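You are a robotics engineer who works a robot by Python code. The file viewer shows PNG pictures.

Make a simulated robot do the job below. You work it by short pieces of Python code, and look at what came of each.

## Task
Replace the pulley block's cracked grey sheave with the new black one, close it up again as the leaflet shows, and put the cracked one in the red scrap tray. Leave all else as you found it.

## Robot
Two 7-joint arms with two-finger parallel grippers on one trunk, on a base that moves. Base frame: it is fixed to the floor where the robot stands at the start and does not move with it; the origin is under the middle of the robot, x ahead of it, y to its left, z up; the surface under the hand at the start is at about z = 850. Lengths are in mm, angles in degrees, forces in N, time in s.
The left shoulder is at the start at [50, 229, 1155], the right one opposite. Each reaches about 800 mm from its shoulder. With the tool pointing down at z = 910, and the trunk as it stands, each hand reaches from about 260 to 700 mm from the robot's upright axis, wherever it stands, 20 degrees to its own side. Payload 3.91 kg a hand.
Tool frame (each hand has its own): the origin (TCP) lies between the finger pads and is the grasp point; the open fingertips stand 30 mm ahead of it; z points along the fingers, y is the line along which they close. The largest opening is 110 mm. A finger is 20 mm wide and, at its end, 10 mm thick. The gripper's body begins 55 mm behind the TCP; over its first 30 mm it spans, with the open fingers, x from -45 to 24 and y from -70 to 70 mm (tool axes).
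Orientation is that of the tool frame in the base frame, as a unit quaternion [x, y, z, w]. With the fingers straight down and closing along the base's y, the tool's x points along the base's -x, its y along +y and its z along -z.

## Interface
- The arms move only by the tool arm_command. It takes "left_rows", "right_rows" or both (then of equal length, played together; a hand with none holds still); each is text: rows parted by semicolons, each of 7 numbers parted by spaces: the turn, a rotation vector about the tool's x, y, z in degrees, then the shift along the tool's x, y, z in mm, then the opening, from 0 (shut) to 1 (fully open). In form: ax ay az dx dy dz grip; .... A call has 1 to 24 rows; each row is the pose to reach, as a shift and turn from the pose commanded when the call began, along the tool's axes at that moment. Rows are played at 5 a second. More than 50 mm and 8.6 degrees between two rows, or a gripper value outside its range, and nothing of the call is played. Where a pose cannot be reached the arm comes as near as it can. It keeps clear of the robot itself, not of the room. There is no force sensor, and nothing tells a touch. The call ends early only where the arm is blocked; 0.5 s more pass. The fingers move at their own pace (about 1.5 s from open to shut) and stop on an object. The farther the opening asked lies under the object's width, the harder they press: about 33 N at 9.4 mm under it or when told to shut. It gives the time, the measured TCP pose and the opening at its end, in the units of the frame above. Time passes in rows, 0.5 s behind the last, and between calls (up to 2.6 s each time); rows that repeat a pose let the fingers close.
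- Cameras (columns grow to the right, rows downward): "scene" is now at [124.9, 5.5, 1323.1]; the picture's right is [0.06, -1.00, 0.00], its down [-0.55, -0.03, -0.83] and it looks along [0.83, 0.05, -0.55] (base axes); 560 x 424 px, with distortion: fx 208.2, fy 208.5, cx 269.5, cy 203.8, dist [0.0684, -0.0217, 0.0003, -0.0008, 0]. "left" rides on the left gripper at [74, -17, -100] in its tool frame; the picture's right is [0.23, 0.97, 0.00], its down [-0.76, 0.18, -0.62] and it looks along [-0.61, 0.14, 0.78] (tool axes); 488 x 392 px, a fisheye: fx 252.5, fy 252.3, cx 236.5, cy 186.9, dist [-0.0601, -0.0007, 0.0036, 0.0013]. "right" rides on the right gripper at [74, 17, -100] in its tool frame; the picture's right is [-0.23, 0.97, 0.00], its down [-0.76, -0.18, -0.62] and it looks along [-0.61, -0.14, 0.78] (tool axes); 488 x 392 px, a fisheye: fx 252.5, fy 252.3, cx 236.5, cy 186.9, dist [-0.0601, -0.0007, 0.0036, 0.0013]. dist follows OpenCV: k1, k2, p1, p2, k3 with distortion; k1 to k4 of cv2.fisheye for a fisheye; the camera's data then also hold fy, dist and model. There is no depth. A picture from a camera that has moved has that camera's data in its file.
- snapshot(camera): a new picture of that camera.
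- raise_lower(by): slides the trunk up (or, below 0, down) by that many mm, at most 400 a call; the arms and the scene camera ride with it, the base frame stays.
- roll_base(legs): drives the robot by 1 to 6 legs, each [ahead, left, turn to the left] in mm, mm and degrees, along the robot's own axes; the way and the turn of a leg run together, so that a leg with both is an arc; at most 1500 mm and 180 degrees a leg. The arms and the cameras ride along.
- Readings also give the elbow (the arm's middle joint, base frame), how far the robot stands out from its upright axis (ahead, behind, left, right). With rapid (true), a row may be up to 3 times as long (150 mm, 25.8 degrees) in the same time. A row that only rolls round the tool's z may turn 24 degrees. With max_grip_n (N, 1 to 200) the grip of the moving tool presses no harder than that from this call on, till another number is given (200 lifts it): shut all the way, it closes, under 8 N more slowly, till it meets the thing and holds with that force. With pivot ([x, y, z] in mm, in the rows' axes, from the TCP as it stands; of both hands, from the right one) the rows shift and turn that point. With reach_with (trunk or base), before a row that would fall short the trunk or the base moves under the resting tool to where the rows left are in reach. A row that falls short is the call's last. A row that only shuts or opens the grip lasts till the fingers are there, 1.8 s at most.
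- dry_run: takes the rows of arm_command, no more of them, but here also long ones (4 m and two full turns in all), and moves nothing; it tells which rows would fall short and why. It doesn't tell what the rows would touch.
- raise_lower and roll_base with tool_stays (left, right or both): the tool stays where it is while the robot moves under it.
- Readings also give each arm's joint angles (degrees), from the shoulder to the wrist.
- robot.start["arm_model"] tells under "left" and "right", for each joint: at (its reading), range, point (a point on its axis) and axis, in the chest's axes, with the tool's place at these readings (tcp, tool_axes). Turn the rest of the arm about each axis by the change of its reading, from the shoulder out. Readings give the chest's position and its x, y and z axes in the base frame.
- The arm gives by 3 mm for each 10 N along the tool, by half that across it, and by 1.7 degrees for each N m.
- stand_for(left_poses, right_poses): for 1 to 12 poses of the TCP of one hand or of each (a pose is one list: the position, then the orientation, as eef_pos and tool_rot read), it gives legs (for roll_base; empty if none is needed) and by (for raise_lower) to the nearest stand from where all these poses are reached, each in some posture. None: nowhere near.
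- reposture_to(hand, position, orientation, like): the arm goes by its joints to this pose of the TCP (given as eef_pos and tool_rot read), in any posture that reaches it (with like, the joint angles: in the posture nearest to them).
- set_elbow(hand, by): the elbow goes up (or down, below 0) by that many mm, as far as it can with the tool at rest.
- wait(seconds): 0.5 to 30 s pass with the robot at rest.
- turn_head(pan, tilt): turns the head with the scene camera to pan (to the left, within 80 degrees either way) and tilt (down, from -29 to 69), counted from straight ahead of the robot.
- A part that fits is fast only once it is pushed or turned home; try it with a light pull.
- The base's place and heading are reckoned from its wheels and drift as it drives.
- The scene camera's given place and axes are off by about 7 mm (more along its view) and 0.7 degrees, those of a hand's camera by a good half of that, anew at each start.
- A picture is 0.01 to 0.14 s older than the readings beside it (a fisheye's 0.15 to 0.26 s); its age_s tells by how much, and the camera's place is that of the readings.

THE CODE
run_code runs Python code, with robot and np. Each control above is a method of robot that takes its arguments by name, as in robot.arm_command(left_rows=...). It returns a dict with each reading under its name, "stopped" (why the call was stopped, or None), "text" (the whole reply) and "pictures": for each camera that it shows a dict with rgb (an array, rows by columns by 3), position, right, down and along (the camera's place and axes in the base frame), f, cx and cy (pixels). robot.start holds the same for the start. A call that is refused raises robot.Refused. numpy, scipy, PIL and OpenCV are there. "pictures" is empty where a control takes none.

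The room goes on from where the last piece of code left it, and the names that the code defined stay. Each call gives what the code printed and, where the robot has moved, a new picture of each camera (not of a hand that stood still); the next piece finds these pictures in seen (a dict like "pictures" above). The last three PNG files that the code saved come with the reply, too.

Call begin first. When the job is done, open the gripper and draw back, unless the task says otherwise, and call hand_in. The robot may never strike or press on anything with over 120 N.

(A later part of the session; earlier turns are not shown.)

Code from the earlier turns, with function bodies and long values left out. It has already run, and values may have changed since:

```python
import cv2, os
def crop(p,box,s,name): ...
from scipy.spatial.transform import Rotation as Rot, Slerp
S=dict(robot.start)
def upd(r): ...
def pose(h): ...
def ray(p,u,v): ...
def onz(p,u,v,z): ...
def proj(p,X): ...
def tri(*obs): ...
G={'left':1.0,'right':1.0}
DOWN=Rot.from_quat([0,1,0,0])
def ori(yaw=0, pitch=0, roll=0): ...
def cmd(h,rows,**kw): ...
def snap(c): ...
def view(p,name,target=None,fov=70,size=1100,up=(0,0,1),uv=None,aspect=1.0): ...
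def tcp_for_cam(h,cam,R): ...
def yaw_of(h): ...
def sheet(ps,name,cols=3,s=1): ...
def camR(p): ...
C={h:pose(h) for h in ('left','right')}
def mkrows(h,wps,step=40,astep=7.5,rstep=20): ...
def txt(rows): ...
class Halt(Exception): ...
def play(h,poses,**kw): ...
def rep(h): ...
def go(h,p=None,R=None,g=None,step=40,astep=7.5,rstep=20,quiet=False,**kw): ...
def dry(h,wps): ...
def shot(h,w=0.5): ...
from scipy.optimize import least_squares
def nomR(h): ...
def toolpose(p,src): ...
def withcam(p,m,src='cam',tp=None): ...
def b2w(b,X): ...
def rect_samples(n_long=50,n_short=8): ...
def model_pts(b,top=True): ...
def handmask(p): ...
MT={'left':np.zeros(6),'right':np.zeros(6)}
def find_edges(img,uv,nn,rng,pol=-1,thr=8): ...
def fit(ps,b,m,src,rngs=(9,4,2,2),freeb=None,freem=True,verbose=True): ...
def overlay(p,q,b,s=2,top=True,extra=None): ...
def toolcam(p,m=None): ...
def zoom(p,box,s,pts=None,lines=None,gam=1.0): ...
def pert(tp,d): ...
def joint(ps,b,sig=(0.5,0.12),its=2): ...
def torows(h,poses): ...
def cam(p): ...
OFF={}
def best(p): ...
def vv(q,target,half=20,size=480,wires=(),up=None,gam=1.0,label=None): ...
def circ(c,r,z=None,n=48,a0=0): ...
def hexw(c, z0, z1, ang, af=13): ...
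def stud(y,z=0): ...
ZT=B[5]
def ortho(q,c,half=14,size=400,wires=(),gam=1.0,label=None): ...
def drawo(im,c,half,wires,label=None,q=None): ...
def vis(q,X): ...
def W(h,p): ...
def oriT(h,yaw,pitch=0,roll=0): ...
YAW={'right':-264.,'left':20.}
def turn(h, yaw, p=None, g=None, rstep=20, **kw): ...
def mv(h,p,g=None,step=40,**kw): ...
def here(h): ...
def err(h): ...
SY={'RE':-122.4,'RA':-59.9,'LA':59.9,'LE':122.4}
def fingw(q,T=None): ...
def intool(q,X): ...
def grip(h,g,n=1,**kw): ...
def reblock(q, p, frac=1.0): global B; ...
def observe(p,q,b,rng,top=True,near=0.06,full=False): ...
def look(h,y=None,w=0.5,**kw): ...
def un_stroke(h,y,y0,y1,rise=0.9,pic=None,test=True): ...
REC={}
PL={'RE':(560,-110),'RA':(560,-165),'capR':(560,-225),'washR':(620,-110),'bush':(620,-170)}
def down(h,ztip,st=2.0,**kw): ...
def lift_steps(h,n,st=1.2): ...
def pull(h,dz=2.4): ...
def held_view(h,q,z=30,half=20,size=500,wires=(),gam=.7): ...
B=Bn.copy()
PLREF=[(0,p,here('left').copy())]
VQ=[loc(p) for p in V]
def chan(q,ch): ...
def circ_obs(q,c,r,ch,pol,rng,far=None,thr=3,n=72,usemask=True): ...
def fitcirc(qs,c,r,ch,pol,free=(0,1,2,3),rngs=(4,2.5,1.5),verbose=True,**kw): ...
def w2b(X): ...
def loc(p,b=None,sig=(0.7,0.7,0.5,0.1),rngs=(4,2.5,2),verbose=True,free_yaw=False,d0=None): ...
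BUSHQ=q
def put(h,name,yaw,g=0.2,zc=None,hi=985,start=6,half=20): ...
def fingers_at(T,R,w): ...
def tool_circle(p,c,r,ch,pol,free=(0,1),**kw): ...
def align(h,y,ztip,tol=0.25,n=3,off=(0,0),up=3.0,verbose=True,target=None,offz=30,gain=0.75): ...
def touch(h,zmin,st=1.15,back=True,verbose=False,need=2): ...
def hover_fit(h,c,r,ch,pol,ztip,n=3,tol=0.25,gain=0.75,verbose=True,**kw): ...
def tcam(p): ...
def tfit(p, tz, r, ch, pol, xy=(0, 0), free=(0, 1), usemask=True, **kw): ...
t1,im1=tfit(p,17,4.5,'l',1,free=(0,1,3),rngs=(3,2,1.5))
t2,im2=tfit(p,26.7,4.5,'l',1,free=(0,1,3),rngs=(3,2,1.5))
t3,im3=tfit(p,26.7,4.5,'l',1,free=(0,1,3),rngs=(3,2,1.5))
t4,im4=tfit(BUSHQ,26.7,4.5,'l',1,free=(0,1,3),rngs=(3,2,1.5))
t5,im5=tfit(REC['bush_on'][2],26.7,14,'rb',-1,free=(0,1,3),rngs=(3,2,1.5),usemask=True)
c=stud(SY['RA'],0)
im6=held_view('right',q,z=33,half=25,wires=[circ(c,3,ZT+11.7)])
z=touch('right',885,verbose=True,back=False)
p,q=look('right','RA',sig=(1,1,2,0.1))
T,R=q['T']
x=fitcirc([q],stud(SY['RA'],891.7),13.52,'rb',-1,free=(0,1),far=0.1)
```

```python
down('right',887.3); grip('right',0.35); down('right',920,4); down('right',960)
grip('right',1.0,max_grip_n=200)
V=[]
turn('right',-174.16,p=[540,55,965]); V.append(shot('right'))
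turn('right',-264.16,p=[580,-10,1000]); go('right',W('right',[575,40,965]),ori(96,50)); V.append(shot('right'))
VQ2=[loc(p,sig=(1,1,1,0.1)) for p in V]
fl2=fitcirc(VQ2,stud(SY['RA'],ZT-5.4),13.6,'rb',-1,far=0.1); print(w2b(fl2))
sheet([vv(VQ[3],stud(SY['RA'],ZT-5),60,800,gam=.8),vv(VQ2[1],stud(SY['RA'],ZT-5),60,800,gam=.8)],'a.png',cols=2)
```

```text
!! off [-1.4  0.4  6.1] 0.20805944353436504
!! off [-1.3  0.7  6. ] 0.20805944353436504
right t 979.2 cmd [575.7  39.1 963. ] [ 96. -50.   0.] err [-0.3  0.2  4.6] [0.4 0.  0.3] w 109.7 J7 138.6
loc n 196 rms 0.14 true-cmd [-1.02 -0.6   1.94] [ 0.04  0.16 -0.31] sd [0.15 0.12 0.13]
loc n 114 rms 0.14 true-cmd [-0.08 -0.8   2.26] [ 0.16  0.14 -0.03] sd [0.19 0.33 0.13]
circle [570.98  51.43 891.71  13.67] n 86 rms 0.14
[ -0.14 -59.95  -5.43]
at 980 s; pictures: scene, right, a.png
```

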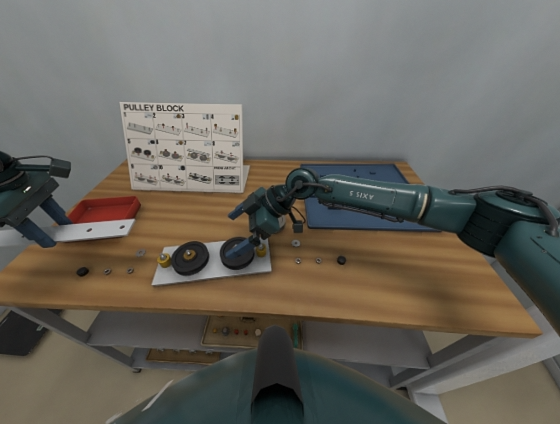

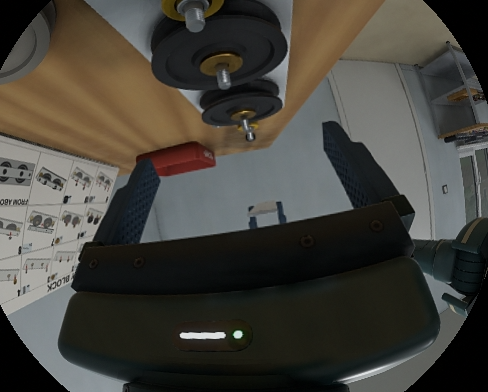

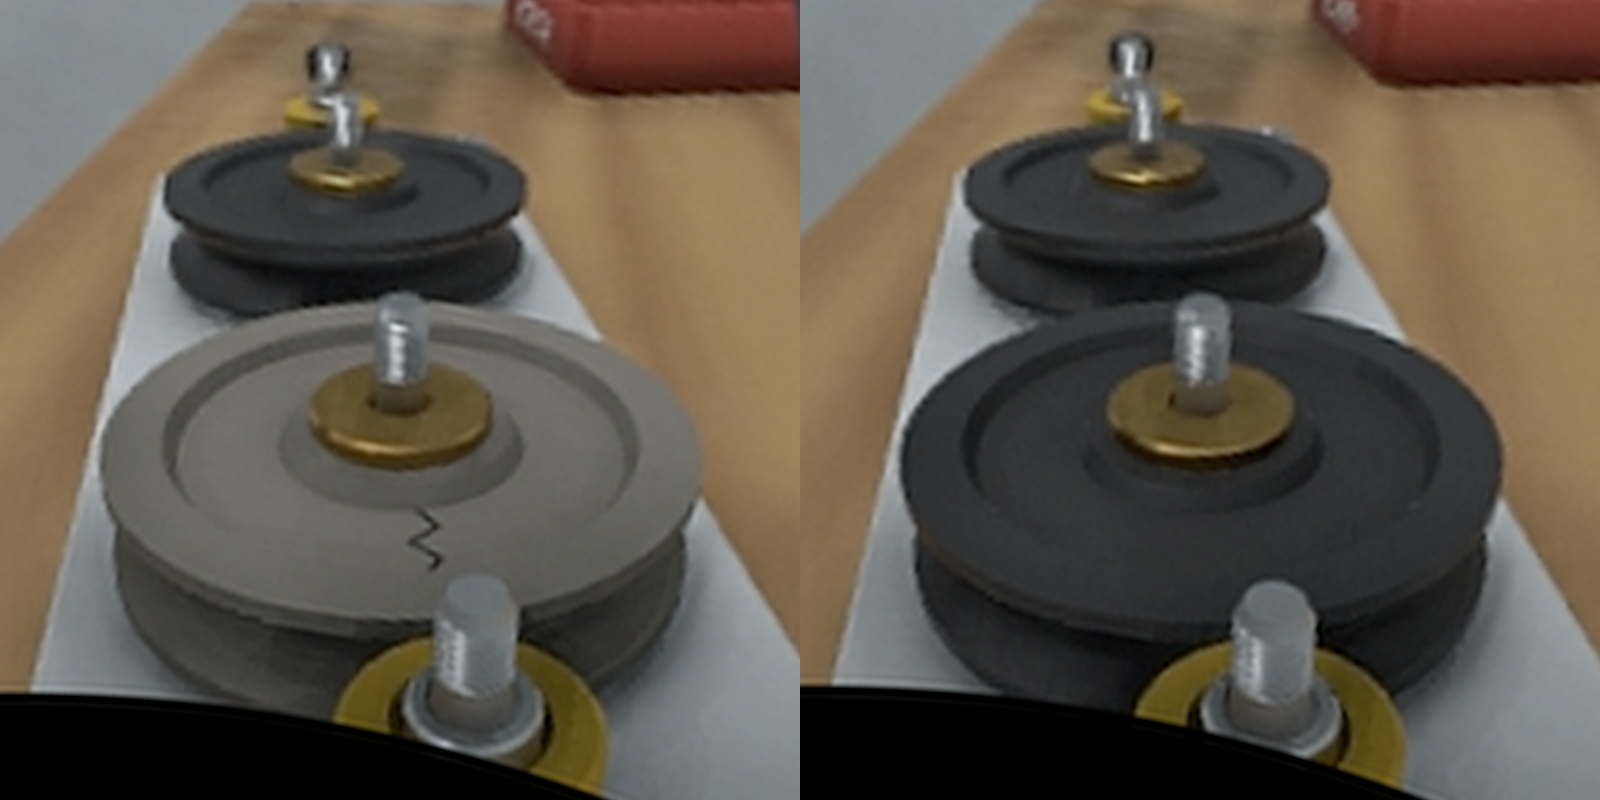

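```python
OFF['right'][:3]+=[-0.5,-0.6,2.1]
def play(h,poses,**kw):
    for i in range(0,len(poses),24):
        ch=poses[i:i+24]
        r=upd(robot.arm_command(**{h+'_rows':txt(torows(h,ch))},**kw)); G[h]=ch[-1][2]
        C[h]=(ch[-1][0],ch[-1][1])
        p1,R1=pose(h)
        if r['stopped'] or 'short' in r['text']:
            print('!!',r['stopped'],r['text'][:500]); C[h]=pose(h); OFF[h]=np.zeros(6); raise Halt()
        if np.linalg.norm(p1-here(h))>7 or (R1.inv()*C[h][1]).magnitude()>0.05:
            print('!! off',(p1-here(h)).round(1),np.degrees((R1.inv()*C[h][1]).magnitude()))
    return r
go('right',W('right',[587,-85,955]),step=20)
def plate_in_hand(p,tz=23.6):
    q=tcam(p); x=np.array([0,0,tz,0.])  # y offset, yaw, z, unused
    xs=np.linspace(22,85,40)
    for rng in(3,1.5):
        def pts(x):
            return np.array([[-a,s*21.98+x[0]+a*np.radians(x[1]),-x[2]] for s in(-1,1) for a in xs])
        X=pts(x); N=np.array([[0,s,0] for s in(-1,1) for a in xs]); uv=proj(q,X); tt=proj(q,X+[1,0,0])-uv; tt/=np.linalg.norm(tt,axis=1)[:,None]
        nn=np.c_[-tt[:,1],tt[:,0]]; nn*=np.sign(((proj(q,X+N)-uv)*nn).sum(1))[:,None]
        e,ok,st=find_edges(chan(q,'b'),uv,nn,rng,-1,7); ok&=uv[:,1]>3
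        s=least_squares(lambda v:((proj(q,pts(v))-e)*nn).sum(1)[ok],x[:3],loss='cauchy',f_scale=.3); x[:3]=s.x
    hcirc=fitcirc([q],[-61.3,x[0],-x[2]],4.5,'b',1,free=(0,1,3),verbose=False,usemask=False,rngs=(3,2,1.5))
    print('plate y %.2f yaw %.2f z %.2f n %d rms %.2f'%(x[0],x[1],x[2],ok.sum(),np.median(abs(s.fun))*1.48),'hole',[-hcirc[0].round(2),hcirc[1].round(2),hcirc[3].round(2)])
    return x,hcirc
pl=shot('left'); PIH=plate_in_hand(pl)
for _,pp,_ in PLREF: plate_in_hand(pp)
```

```text
right t 981.6 cmd [588.2 -85.3 950.9] [ 96. -50.   0.] err [-0.1 -0.3  4.6] [0.3 0.1 0.3] w 109.7 J7 122.2
plate y 0.18 yaw 0.19 z 23.67 n 80 rms 0.08 hole [np.float64(59.94), np.float64(0.49), np.float64(4.77)]
plate y 0.16 yaw -0.01 z 23.56 n 80 rms 0.08 hole [np.float64(59.75), np.float64(0.37), np.float64(4.96)]
plate y 0.14 yaw -0.00 z 23.52 n 80 rms 0.09 hole [np.float64(59.65), np.float64(0.36), np.float64(4.99)]
plate y 0.14 yaw -0.01 z 23.51 n 80 rms 0.09 hole [np.float64(59.73), np.float64(0.15), np.float64(4.89)]
plate y 0.14 yaw -0.00 z 23.51 n 78 rms 0.07 hole [np.float64(59.86), np.float64(0.22), np.float64(4.7)]
plate y 0.16 yaw -0.02 z 23.53 n 75 rms 0.08 hole [np.float64(60.01), np.float64(0.11), np.float64(4.81)]
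at 982 s; pictures: scene, right
```

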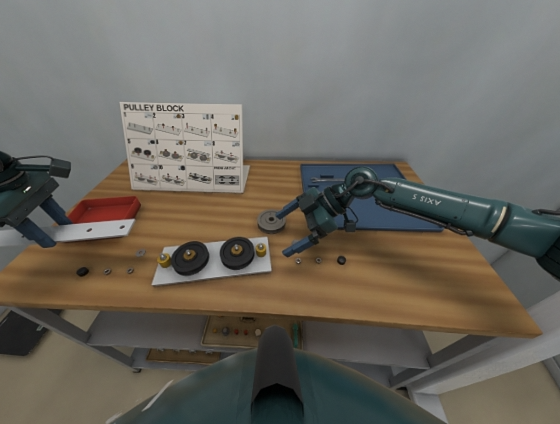

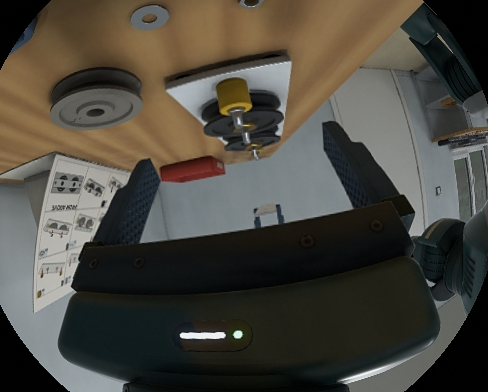

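```python
_handmask=handmask; HELD={'left':None,'right':None}
def handmask(p):
    m=_handmask(p)
    if HELD[p['h']] is not None:
        q=withcam(p,MT[p['h']],tp=(np.zeros(3),Rot.identity())); m2=np.zeros_like(m)
        for poly in HELD[p['h']]: cv2.fillPoly(m2,[proj(q,poly).astype(np.int32)],1)
        m|=cv2.dilate(m2,np.ones((7,7),np.uint8))
    return m
xs=np.linspace(-60,120,30); HELD['left']=[np.array([[a,22.5,23.5] for a in xs]+[[a,-22.5,23.5] for a in xs[::-1]])]
mv('left',[564.8,111.2,1020],step=25); down('left',ZT+25,10)
p,q=align('left',None,ZT+25,target=stud(0,0),off=(0,0.15),offz=26,n=2); plate_in_hand(p)
print(q['e'],q['er']); OFF['left'][2]+=q['e'][2]
down('left',ZT+14,2)
p,q=align('left',None,ZT+14,target=stud(0,0),off=(0,0.15),offz=26,n=3); plate_in_hand(p)
print('yaw vs block',(q['T'][1]*DOWN.inv()).as_euler('ZYX',degrees=True)-[B[2]+90,0,0])
pr=shot('right'); qr=cam(pr)
sheet([zoom(p,(215,20,295,100),7),zoom(PLREF[4][1],(215,20,295,100),7),vv(qr,stud(-100,ZT+5),45,560)],'a.png',cols=3)
```

```text
align e [1.21 1.2 ] tipz 25.81 (cmd 25.00) rms 0.13 sd [0.17 0.22 0.2 ] yaw err -0.06
  align e [-0.41 -0.89] tipz 26.41 (cmd 25.00) rms 0.18 sd [0.18 0.22 0.2 ] yaw err -0.07
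plate y 0.20 yaw 0.13 z 23.47 n 74 rms 0.14 hole [np.float64(60.03), np.float64(0.34), np.float64(4.76)]
[-0.36 -0.48  1.41] [ 0.15  0.16 -0.07]
  align e [ 0.07 -0.21] tipz 13.44 (cmd 14.00) rms 0.13 sd [0.16 0.19 0.19] yaw err -0.09
plate y 0.13 yaw 0.19 z 23.41 n 76 rms 0.10 hole [np.float64(60.05), np.float64(0.31), np.float64(4.79)]
yaw vs block [-0.1  -0.15  0.16]
at 991 s; pictures: scene, left, a.png
```

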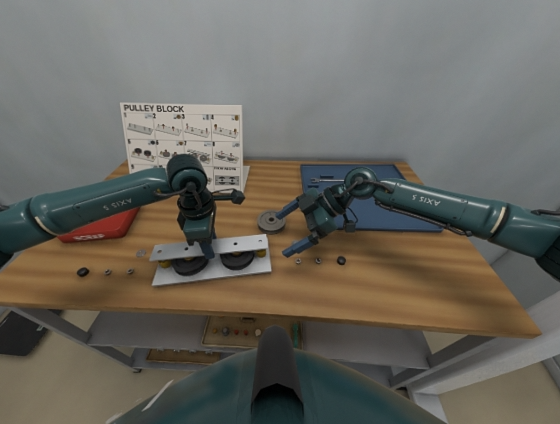

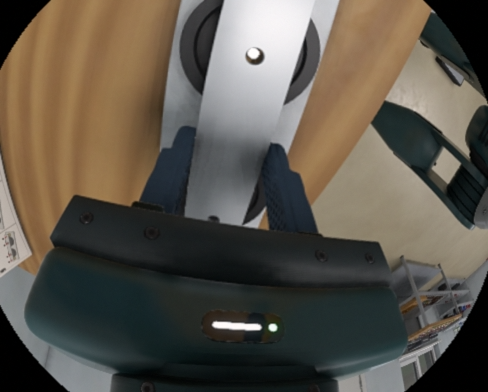

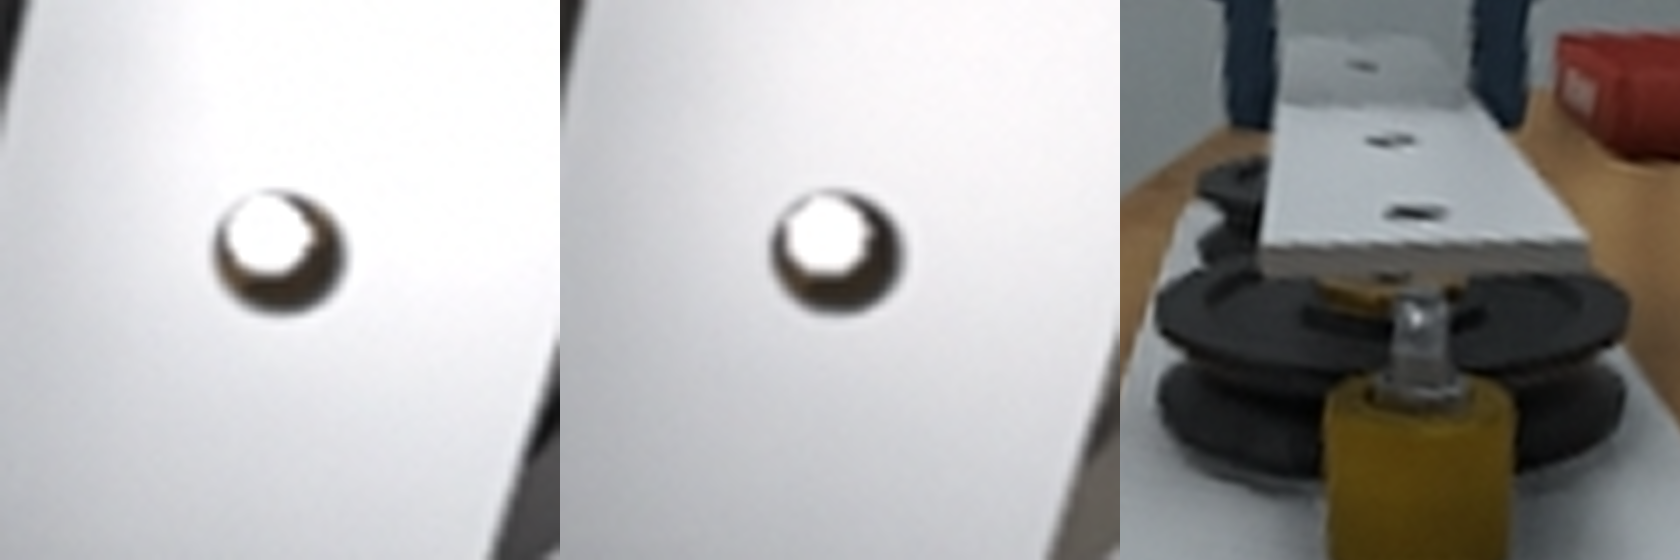

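```python
x=here('left'); YAW['left']+=0.25
go('left',W('left',[x[0]+0.05,x[1]-0.15,x[2]-1.3]),oriT('left',YAW['left']),quiet=True)
z=touch('left',ZT-11,verbose=True,back=False); print(None if z is None else z-ZT)
p,q=look('left',sig=(1,1,2,0.1)); print('tips',q['T'][0][2]-30-ZT); plate_in_hand(p)
pr=shot('right'); qr=cam(pr)
sheet([zoom(p,(215,20,295,100),7),zoom(PLREF[0][1],(215,20,295,100),7),vv(qr,stud(-100,ZT),45,560)],'a.png',cols=3)
```

```text
908.7 [ 0.7  0.4 -0.6]
907.5 [ 0.4 -0.1 -1.6]
906.4 [ 0.1  0.  -2.6]
905.2 [-0.9  0.1  0. ]
904.1 [ 1.1 -0.2 -2.4]
902.9 [-0.2 -0.3 -0.7]
901.8 [-0.5  0.2 -0.9]
900.6 [ 0.4  0.7 -0.7]
899.5 [-0.1 -1.1 -1.9]
898.3 [0.3 0.3 0.2]
897.2 [ 0.5  0.  -2.1]
896.0 [-0.8  1.9 -0.1]
894.9 [ 1.3 -1.4 -0.5]
893.7 [-1.6 -0.3 -0.3]
892.6 [0.2 0.  0. ]
891.4 [ 0.1 -0.8 -4.4]
890.3 [-0.5  1.7 -0.3]
889.1 [-0.2  0.  -0.1]
888.0 [-0.2  0.   0. ]
-6.849999999999568
loc n 62 rms 0.11 true-cmd [-1.09 -0.55  2.77] [-0.02  0.02  0.27] sd [0.14 0.14 0.17]
tips -6.378429119105135
plate y 0.14 yaw 0.21 z 23.47 n 80 rms 0.09 hole [np.float64(59.67), np.float64(0.84), np.float64(5.23)]
at 1003 s; pictures: scene, left, a.png
```

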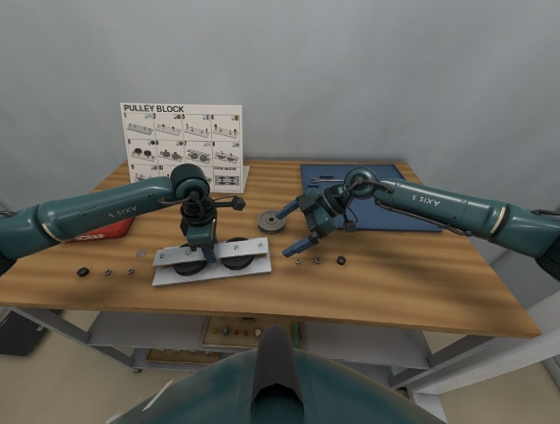

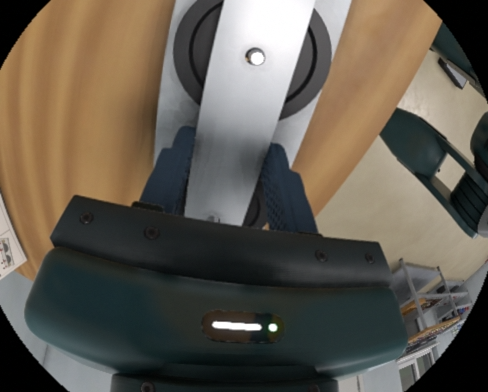

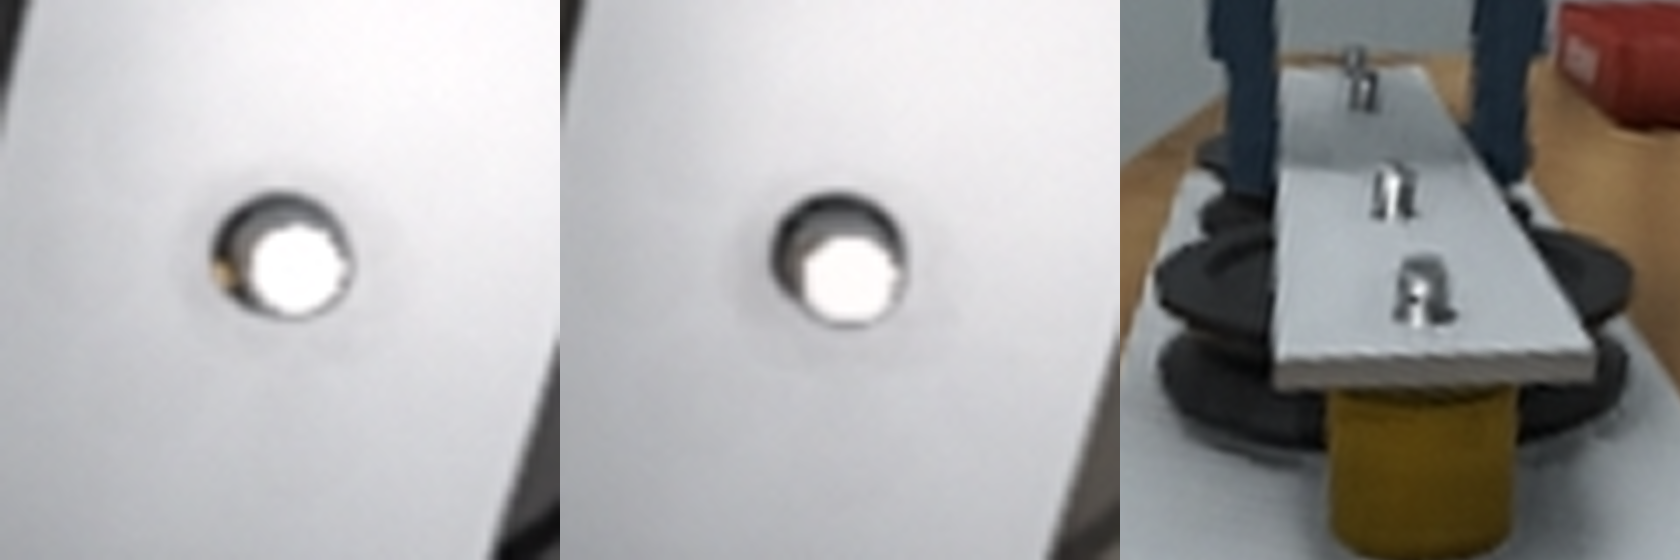

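```python
down('left',ZT-7.2); grip('left',0.55); down('left',ZT+20,4); HELD['left']=None; TOP=True
go('right',W('right',[590,-120,1010]),ori(96,0),quiet=True); turn('right',-54.16,p=[600,-150,1010],g=0.3)
V=[]
for y,pp in((185.84,[530,110,975]),(65.84,[566,130,985]),(5.84,[600,110,975])):
    turn('left',y,p=pp,g=0.75); V.append(shot('left'))
def refit_top(V):
    # top plate offset against the base, each view's pose free
    global B
    for it in range(3):
        qs=[loc(p,verbose=(it==2),sig=(1,1,1,.1)) for p in V]
        obs=[observe(p,q,B,2,True) for p,q in zip(V,qs)]
        def res(v):
            b=B.copy(); b[9:12]=v[:3]; X=model_pts(b)[0]
            return np.concatenate([((proj(q,X[i]+np.r_[v[3+2*j:5+2*j],0])-e)*n_).sum(1) for j,(q,(i,e,n_)) in enumerate(zip(qs,obs))])
        s=least_squares(res,np.r_[B[9:12],np.zeros(2*len(V))],loss='soft_l1',f_scale=.3); B=B.copy(); B[9:12]=s.x[:3]
    print('top offset',B[9:12]); return qs
qs=refit_top(V)
OFF['left'][:3]+=np.mean([q['e'] for q in qs],0); print(OFF)
sheet([overlay(V[2],qs[2],B,3)],'a.png',cols=1)
```

```text
loc n 250 rms 0.17 true-cmd [-0.19  0.34  0.65] [-0.06 -0.05 -0.02] sd [0.14 0.22 0.13]
loc n 191 rms 0.24 true-cmd [-0.65 -0.39  0.91] [-0.04  0.14 -0.2 ] sd [0.14 0.22 0.2 ]
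loc n 248 rms 0.24 true-cmd [-1.39 -0.43  0.09] [ 0.01 -0.07 -0.29] sd [0.14 0.22 0.14]
top offset [0.06 0.7  0.25]
{'left': array([ 0.02, -1.15,  2.26, -0.11,  0.16,  0.03]), 'right': array([-1.23,  0.31,  4.1 ,  0.15, -0.09,  0.11])}
at 1025 s; pictures: scene, right, left, a.png
```

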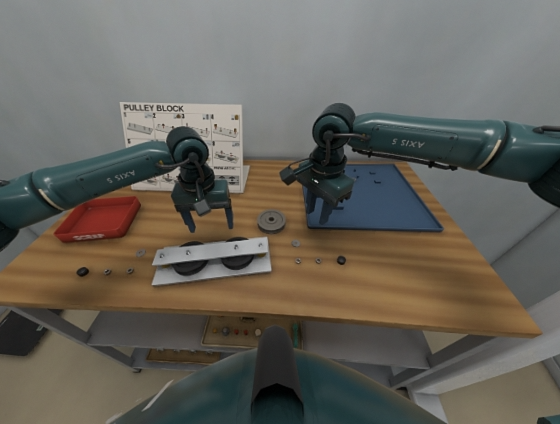

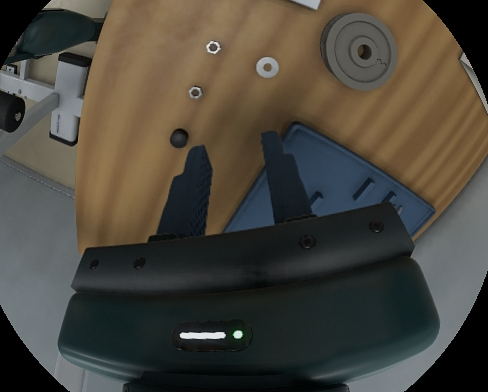

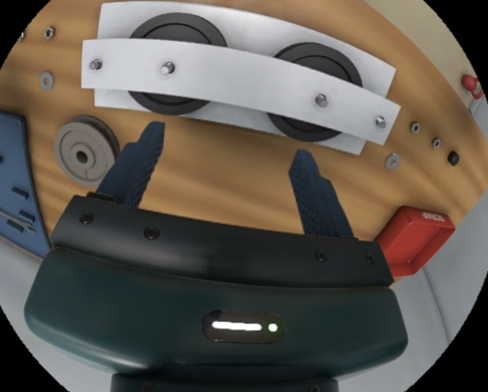

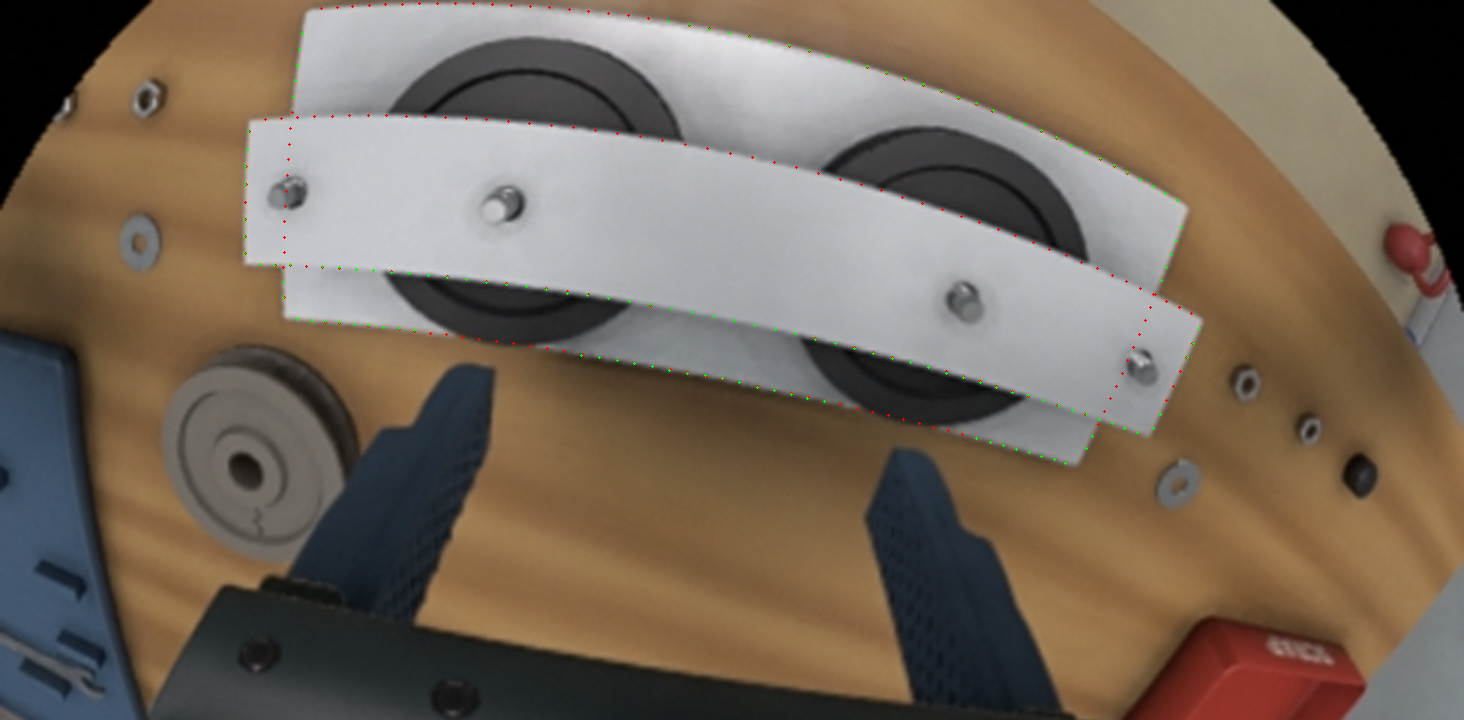

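```python
ZB=850.2
def settle_on(h,ztab,start=3.5):
    down(h,ztab+start,3); z=touch(h,ztab-5,back=False)
    if z is None: print('no touch'); raise Halt()
    down(h,z+0.1); return z
def shift_tool(h,dx,dy,z,up=2.5):
    R=C[h][1]; xx=here(h)[:2]+R.apply([dx,dy,0])[:2]
    play(h,mkrows(h,[(W(h,[*here(h)[:2],z+30+up]),None),(W(h,[*xx,z+30+up+1.3]),None),(W(h,[*xx,z+31.2]),None),(W(h,[*xx,z+30]),None)]))
def pick_flat(h,name,yaw,g,th,r,ch,pol,force,tol=0.35,hover=10,**kw):
    turn(h,yaw,p=[*PL[name],985],g=g); down(h,ZB+30,25); down(h,ZB+th+hover,5)
    p,q,x=hover_fit(h,[*PL[name],ZB+th],r,ch,pol,ZB+th+hover,n=2,tol=0.6,**kw)
    z=settle_on(h,ZB); print('bench at cmd',round(z-ZB,2))
    for k in range(4):
        p=shot(h); t,im=tfit(p,30-th,r,ch,pol,free=(0,1,3),rngs=(3,2,1.5),**kw); print('  in tool',t)
        if (abs(t[0])<tol and abs(t[1])<0.7) or k==3: break
        shift_tool(h,t[0]*.8,t[1]*.8,z-0.3)
    print(grip(h,0,max_grip_n=force),grip(h,0))
    p=shot(h); t,im2=tfit(p,30-th,r,ch,pol,free=(0,1,3),rngs=(3,2,1.5),**kw); print('  gripped',t)
    down(h,z+12,2); p=shot(h); t,im3=tfit(p,30-th,r,ch,pol,free=(0,1,3),rngs=(3,2,1.5),**kw); print('  lifted',t,S[h+'_grip_width'])
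    return t,[im,im2,im3],p
t,ims,p=pick_flat('left','washL',35.84,0.3,2,12,'b',-1,20)
th_,im=tfit(p,28,4.4,'b',1,free=(0,1,3),rngs=(3,2,1.5),usemask=False); print('hole',th_)
sheet(ims+[im],'a.png',cols=4)
```

```text
hover e [-1.54  0.2 ] at [595.54 325.38] tool z 862.25
  hover e [0.53 0.14] at [596.19 325.47] tool z 862.3
bench at cmd -1.1
  in tool [-1.08 -0.19 28.   11.8 ]
  in tool [ 0.01 -0.43 28.   11.9 ]
21.8 21.8
  gripped [-0.1   0.79 28.   11.94]
  lifted [ 0.02  0.28 28.   12.08] 21.8
hole [ 0.11  0.05 28.    3.99]
at 1042 s; pictures: scene, left, a.png
```

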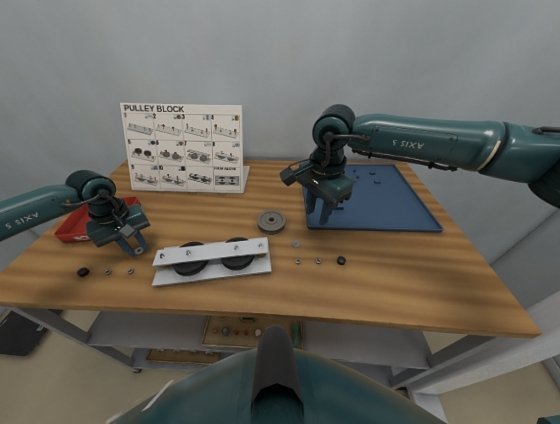

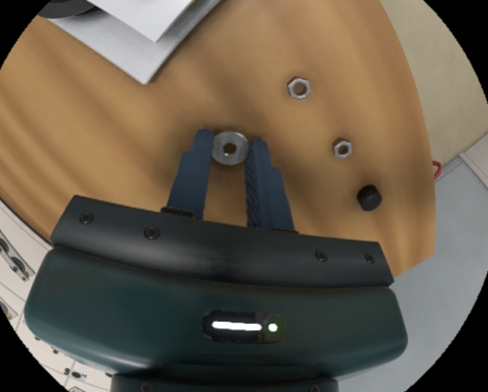

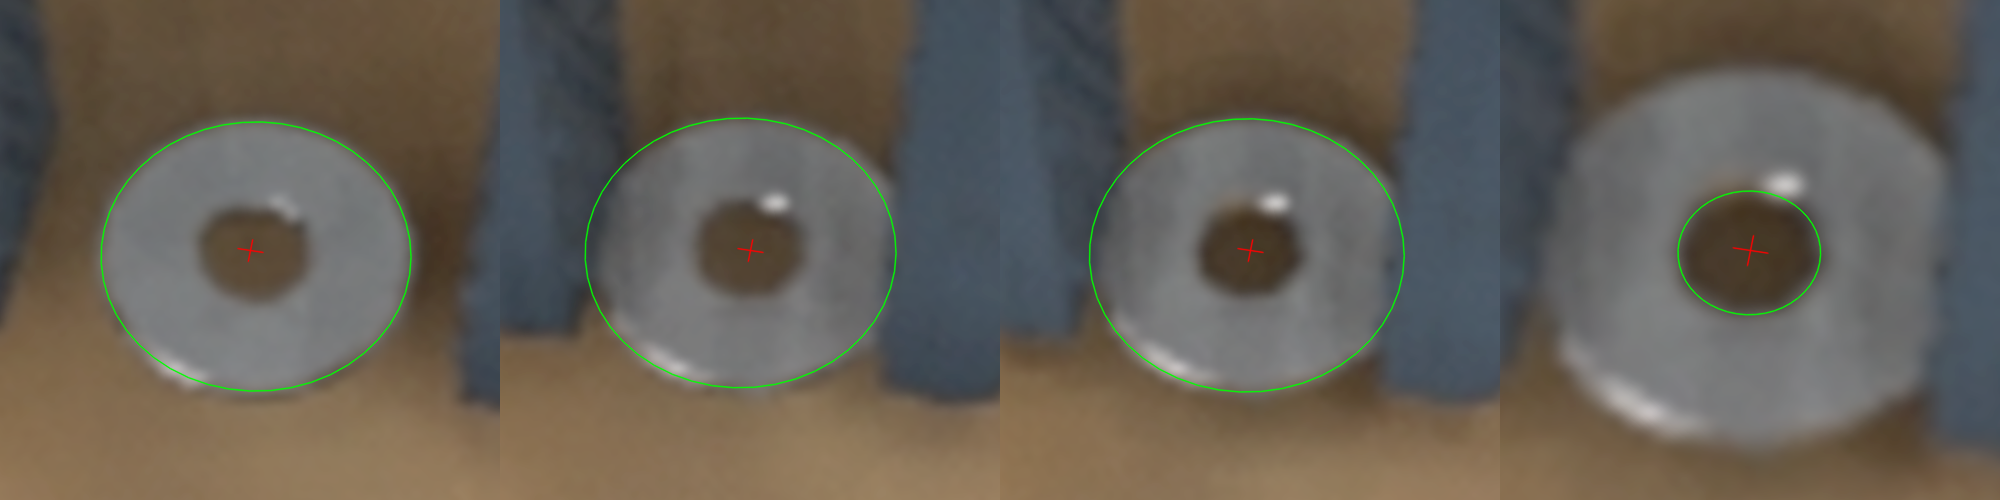

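```python
def above(h,y,ztip,off,tol=0.22,n=5):
    x=here(h); mv(h,[x[0],x[1],max(x[2],975)],step=25); mv(h,stud(SY[y],975),step=30); down(h,ztip+6,8); down(h,ztip+2,2)
    p,q=look(h,sig=(1.2,1.2,1.2,.1)); OFF[h][2]+=q['e'][2]
    e=stud(SY[y],0)[:2]-(q['T'][0]+q['T'][1].apply([off[0],off[1],30]))[:2]; xx=here(h)[:2]+e
    play(h,mkrows(h,[(W(h,[*xx,ztip+34]),None),(W(h,[*xx,ztip+32.4]),None),(W(h,[*xx,ztip+31.2]),None),(W(h,[*xx,ztip+30]),None)]))
    return align(h,y,ztip,off=off,n=n,tol=tol)
p,q=above('left','LA',ZT+14,(0.05,0.05))
z=touch('left',ZT-3.5,verbose=True,back=False); print(None if z is None else z-ZT)
p,q=look('left','LA',sig=(1,1,2,.1)); sheet([held_view('left',q)],'a.png',cols=1)
```

```text
loc n 156 rms 0.27 true-cmd [ 0.77  0.28 -0.64] [-0.08 -0.06  0.02] sd [0.12 0.22 0.18]
  align e [-0.17  0.25] tipz 14.56 (cmd 14.00) rms 0.24 sd [0.12 0.22 0.18] yaw err 0.03
  align e [0.42 0.06] tipz 14.48 (cmd 14.00) rms 0.26 sd [0.12 0.23 0.18] yaw err 0.03
  align e [0.31 0.07] tipz 13.89 (cmd 14.00) rms 0.29 sd [0.12 0.23 0.18] yaw err 0.03
  align e [0.  0.3] tipz 13.96 (cmd 14.00) rms 0.31 sd [0.12 0.23 0.18] yaw err 0.07
  align e [-0.07 -0.56] tipz 13.53 (cmd 14.00) rms 0.24 sd [0.12 0.23 0.18] yaw err 0.07
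910.0 [0.3 0.9 0.3]
908.8 [-1.2 -0.5 -1.4]
907.7 [ 0.4 -0.7 -0.8]
906.5 [-0.1 -0.4 -0.6]
905.4 [ 0.3 -0.5 -1.7]
904.2 [-0.1  1.  -1.9]
903.1 [-0.4  0.6 -0.3]
901.9 [-0.5 -0.8 -0.3]
900.8 [ 1.   0.9 -1.7]
899.6 [ 0.2 -1.4 -0.3]
898.5 [-0.9  1.2 -1.5]
897.3 [ 0.3 -0.4 -0.8]
896.2 [-0.7  0.  -0.7]
895.0 [0. 0. 0.]
893.9 [0. 0. 0.]
-0.9499999999997044
loc n 143 rms 0.24 true-cmd [ 0.52 -0.02  3.52] [-0.1  -0.08  0.01] sd [0.1  0.22 0.17]
   stud in tool [ 0.33 -0.01 30.27]
at 1063 s; pictures: scene, left, a.png
```

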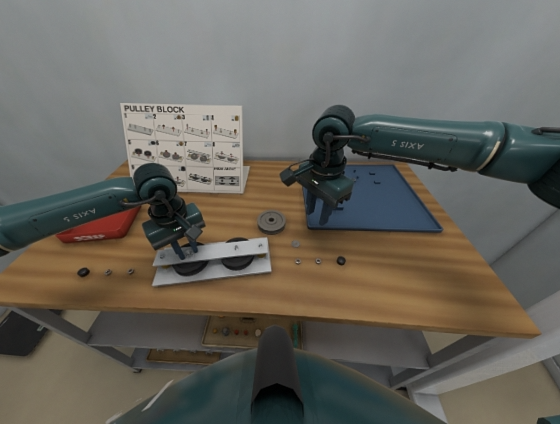

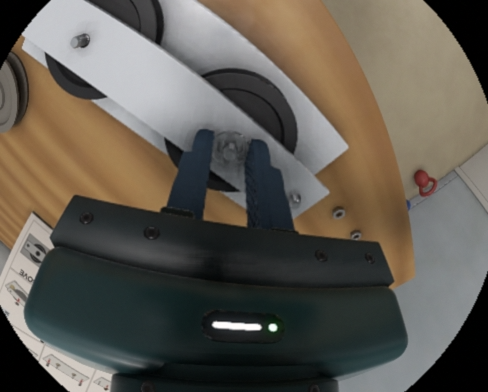

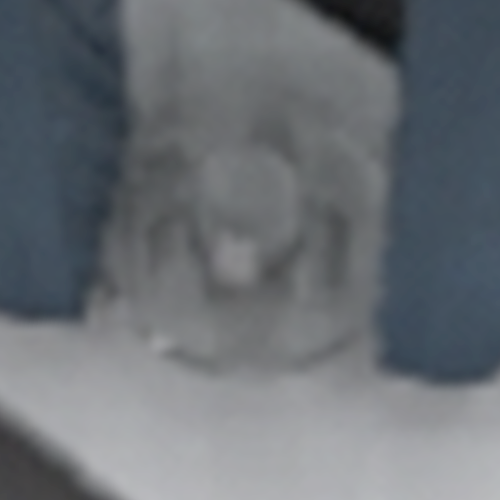

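```python
down('left',ZT-0.4); grip('left',0.3); down('left',ZT+18,3); p,q=look('left','LA'); c=stud(SY['LA'],ZT+2)
ims0=[vv(q,c,22,500,wires=[circ(c,12)],gam=.8)]
down('left',955); turn('left',65.84,p=[540,350,1000]); grip('left',0.2,max_grip_n=200)
t,ims,p=pick_flat('right','washR',-54.16,0.3,2,12,'b',-1,20)
th_,im=tfit(p,28,4.4,'b',1,free=(0,1,3),rngs=(3,2,1.5),usemask=False); print('hole',th_)
sheet(ims0+ims[1:]+[im],'a.png',cols=4)
```

```text
loc n 158 rms 0.22 true-cmd [ 0.54 -0.1   0.49] [-0.02 -0.05  0.07] sd [0.12 0.22 0.17]
   stud in tool [ 0.31  0.04 48.49]
  hover e [-1.51 -0.57] at [ 618.86 -109.46] tool z 861.95
  hover e [0.32 0.6 ] at [ 619.69 -109.73] tool z 862.1
bench at cmd 0.05
  in tool [ 0.6   0.37 28.   11.8 ]
  in tool [-0.01 -0.   28.   11.72]
21.6 21.6
  gripped [-0.03  0.13 28.   11.67]
  lifted [ 0.07  0.55 28.   11.84] 21.6
hole [ 0.33  0.1  28.    4.13]
at 1088 s; pictures: scene, right, left, a.png
```

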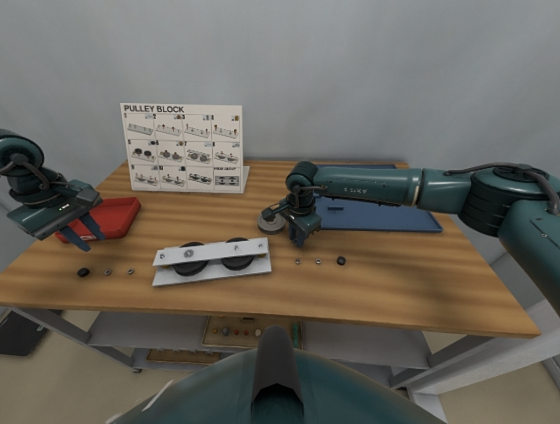

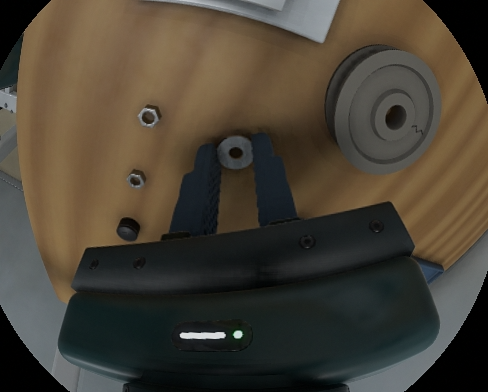

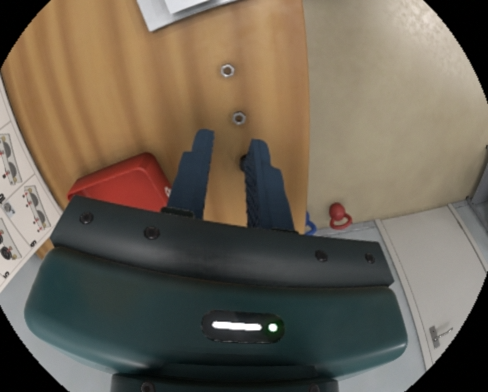

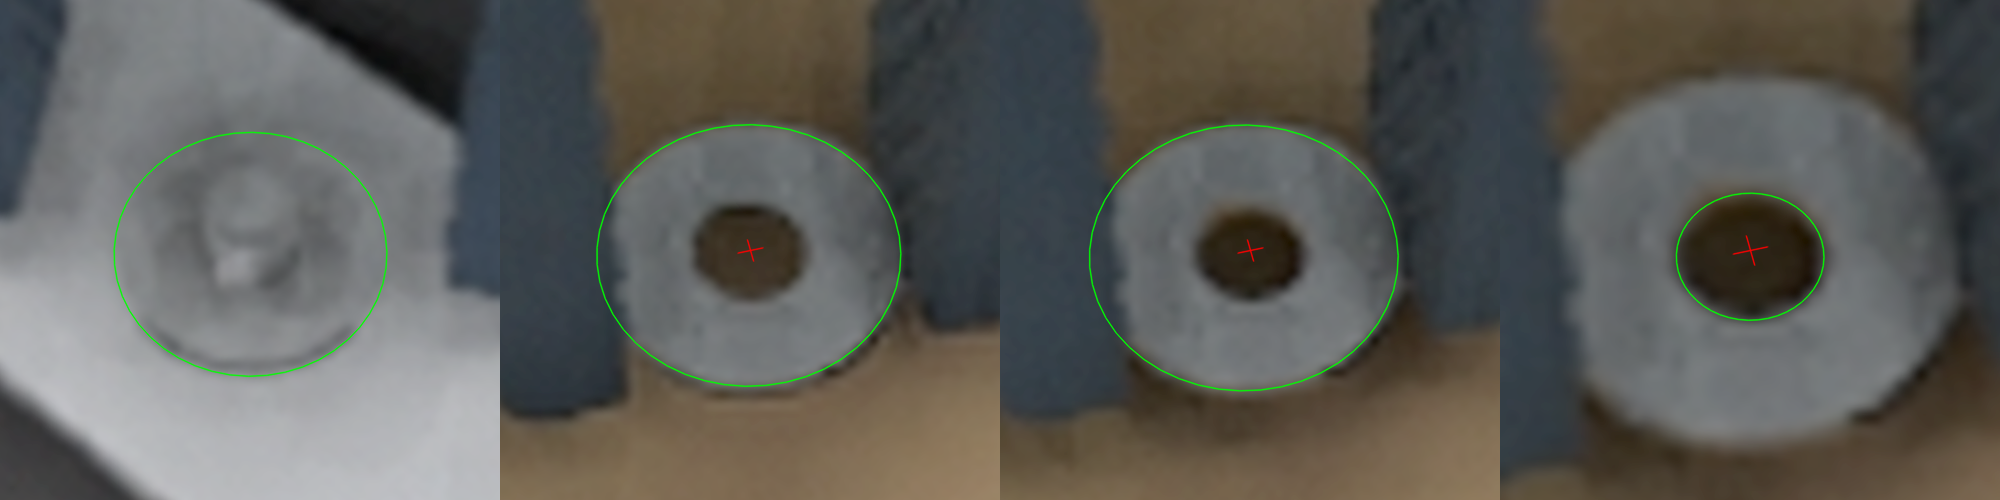

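```python
down('right',950,20); turn('right',-114.16)
p,q=above('right','RA',ZT+14,(0.1,0.1),tol=0.3,n=4)
z=touch('right',ZT-3.5,back=False); print(None if z is None else z-ZT)
p,q=look('right','RA',sig=(1,1,2,.1)); ims=[held_view('right',q)]
if intool(q,stud(SY['RA'],ZT))[2]<31:
    down('right',(z or ZT)+0.3); grip('right',0.3); down('right',ZT+18,3); p,q=look('right','RA'); c=stud(SY['RA'],ZT+2)
    ims+=[vv(q,c,22,500,wires=[circ(c,12)],gam=.8)]
sheet(ims,'a.png',cols=2)
```

```text
loc n 148 rms 0.19 true-cmd [-0.04 -0.48 -0.  ] [-0.08  0.23 -0.03] sd [0.12 0.2  0.16]
  align e [-0.02 -0.16] tipz 14.14 (cmd 14.00) rms 0.21 sd [0.12 0.2  0.15] yaw err -0.03
-0.9499999999997044
loc n 133 rms 0.18 true-cmd [-0.36 -0.24  3.5 ] [ 0.03  0.08 -0.02] sd [0.1  0.19 0.14]
   stud in tool [-0.07  0.44 30.25]
loc n 143 rms 0.19 true-cmd [-0.15 -0.36  0.74] [-0.09  0.26 -0.  ] sd [0.12 0.21 0.16]
   stud in tool [ 0.11  0.32 48.74]
at 1107 s; pictures: scene, right, a.png
```

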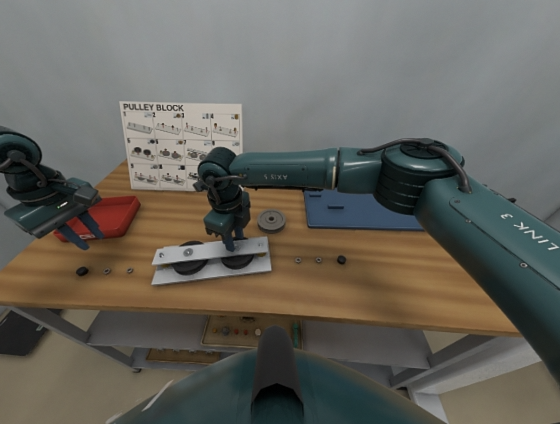

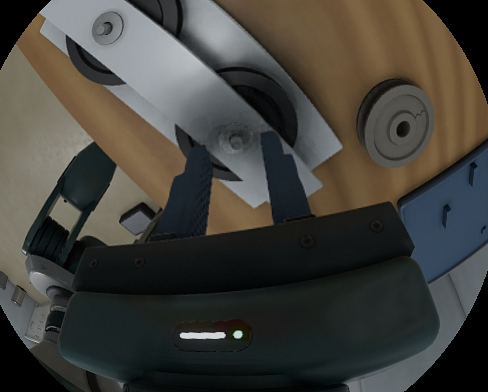

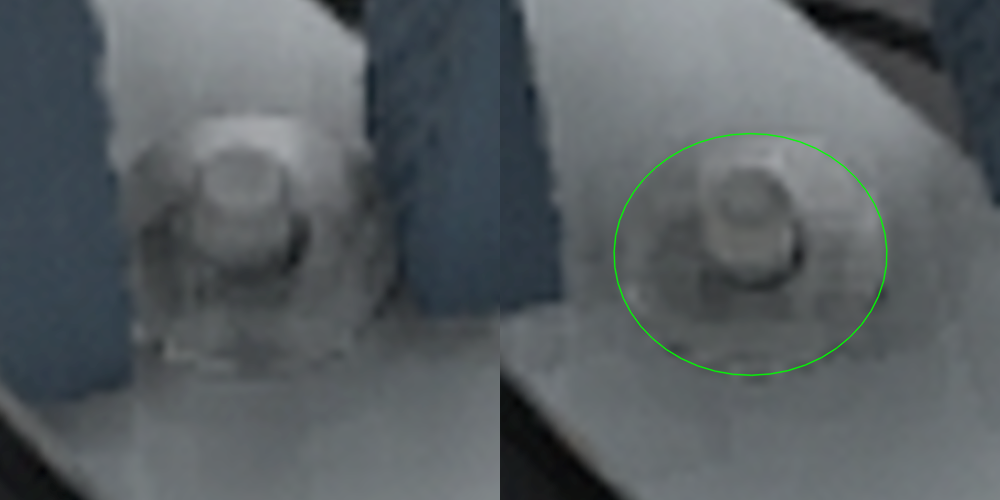

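```python
down('right',950); grip('right',0.2,max_grip_n=200)
t,ims,p=pick_flat('right','RA',-54.16,0.2,6.5,4.2,'b',1,200,usemask=False,tol=0.3)
sheet(ims,'a.png',cols=3)
```

```text
hover e [-1.5   0.52] at [ 559.   -164.88] tool z 867.65
  hover e [ 0.09 -0.14] at [ 558.24 -164.43] tool z 866.9
bench at cmd -1.1
  in tool [-0.4   0.17 23.5   4.15]
  in tool [ 0.31  0.63 23.5   4.13]
  in tool [-0.15 -0.26 23.5   4.14]
12.0 11.9
  gripped [-0.05 -0.11 23.5   4.13]
  lifted [-0.03 -0.11 23.5   4.17] 11.9
at 1129 s; pictures: scene, right, a.png
```

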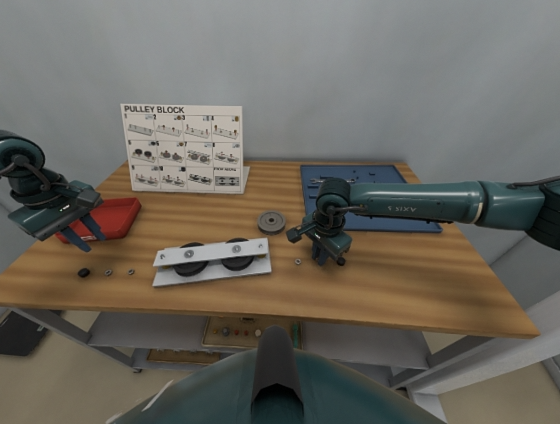

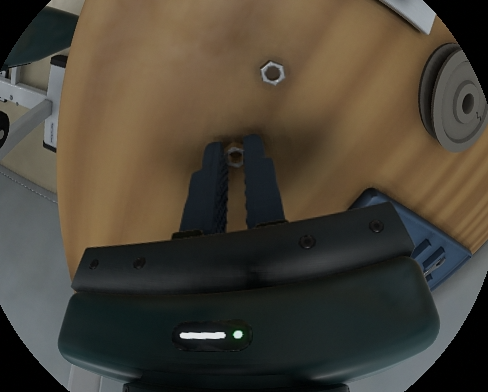

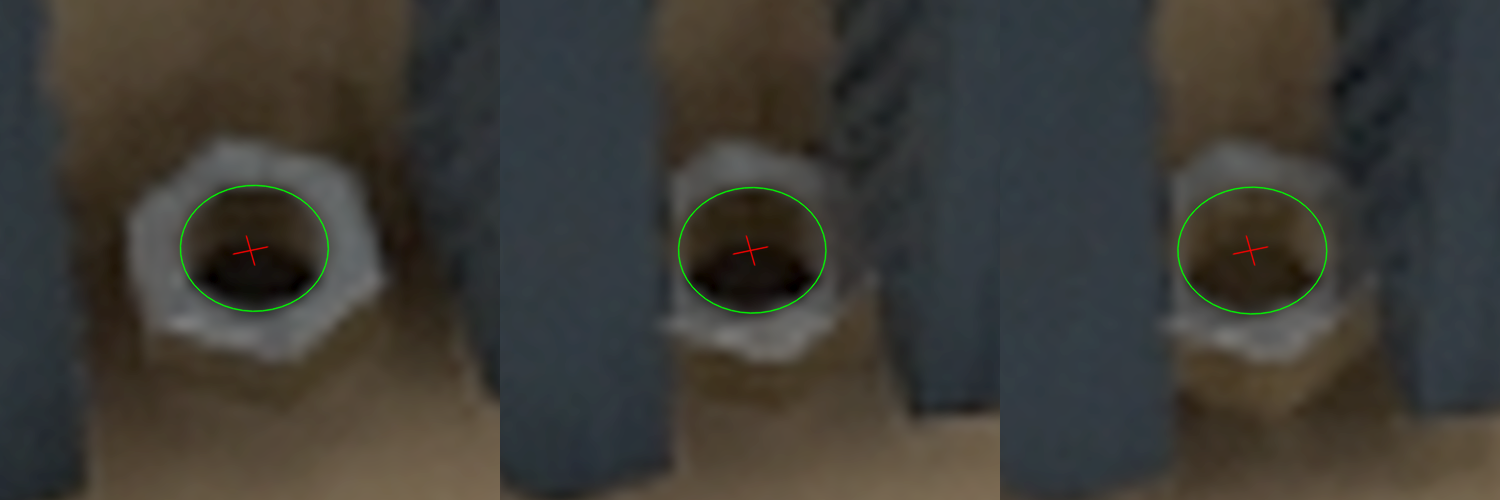

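```python
down('right',950,20); turn('right',55.84,p=[575,0,985])
p,q=above('right','RA',ZT+14,(-0.05,-0.1),tol=0.3,n=4)
z=touch('right',ZT+3.5,back=False,verbose=True); print(None if z is None else z-ZT)
p,q=look('right','RA',sig=(1,1,2,.1)); sheet([held_view('right',q)],'a.png',cols=1)
```

```text
loc n 138 rms 0.19 true-cmd [0.11 0.52 1.03] [-0.   -0.17 -0.18] sd [0.13 0.15 0.22]
  align e [-0.06  0.25] tipz 14.06 (cmd 14.00) rms 0.18 sd [0.13 0.14 0.22] yaw err -0.20
910.0 [-0.3 -0.1  1.1]
908.8 [-0.3  0.6 -2.5]
907.7 [ 0.5 -1.2 -1.4]
906.5 [ 0.1 -0.3 -1.2]
905.4 [-1.5  0.3 -0.4]
904.2 [0. 0. 0.]
903.1 [-0.1  0.   0. ]
8.250000000000114
loc n 131 rms 0.18 true-cmd [0.16 0.32 2.23] [-0.03 -0.19 -0.18] sd [0.13 0.14 0.22]
   stud in tool [-0.18  0.1  38.18]
at 1143 s; pictures: scene, right, a.png
```

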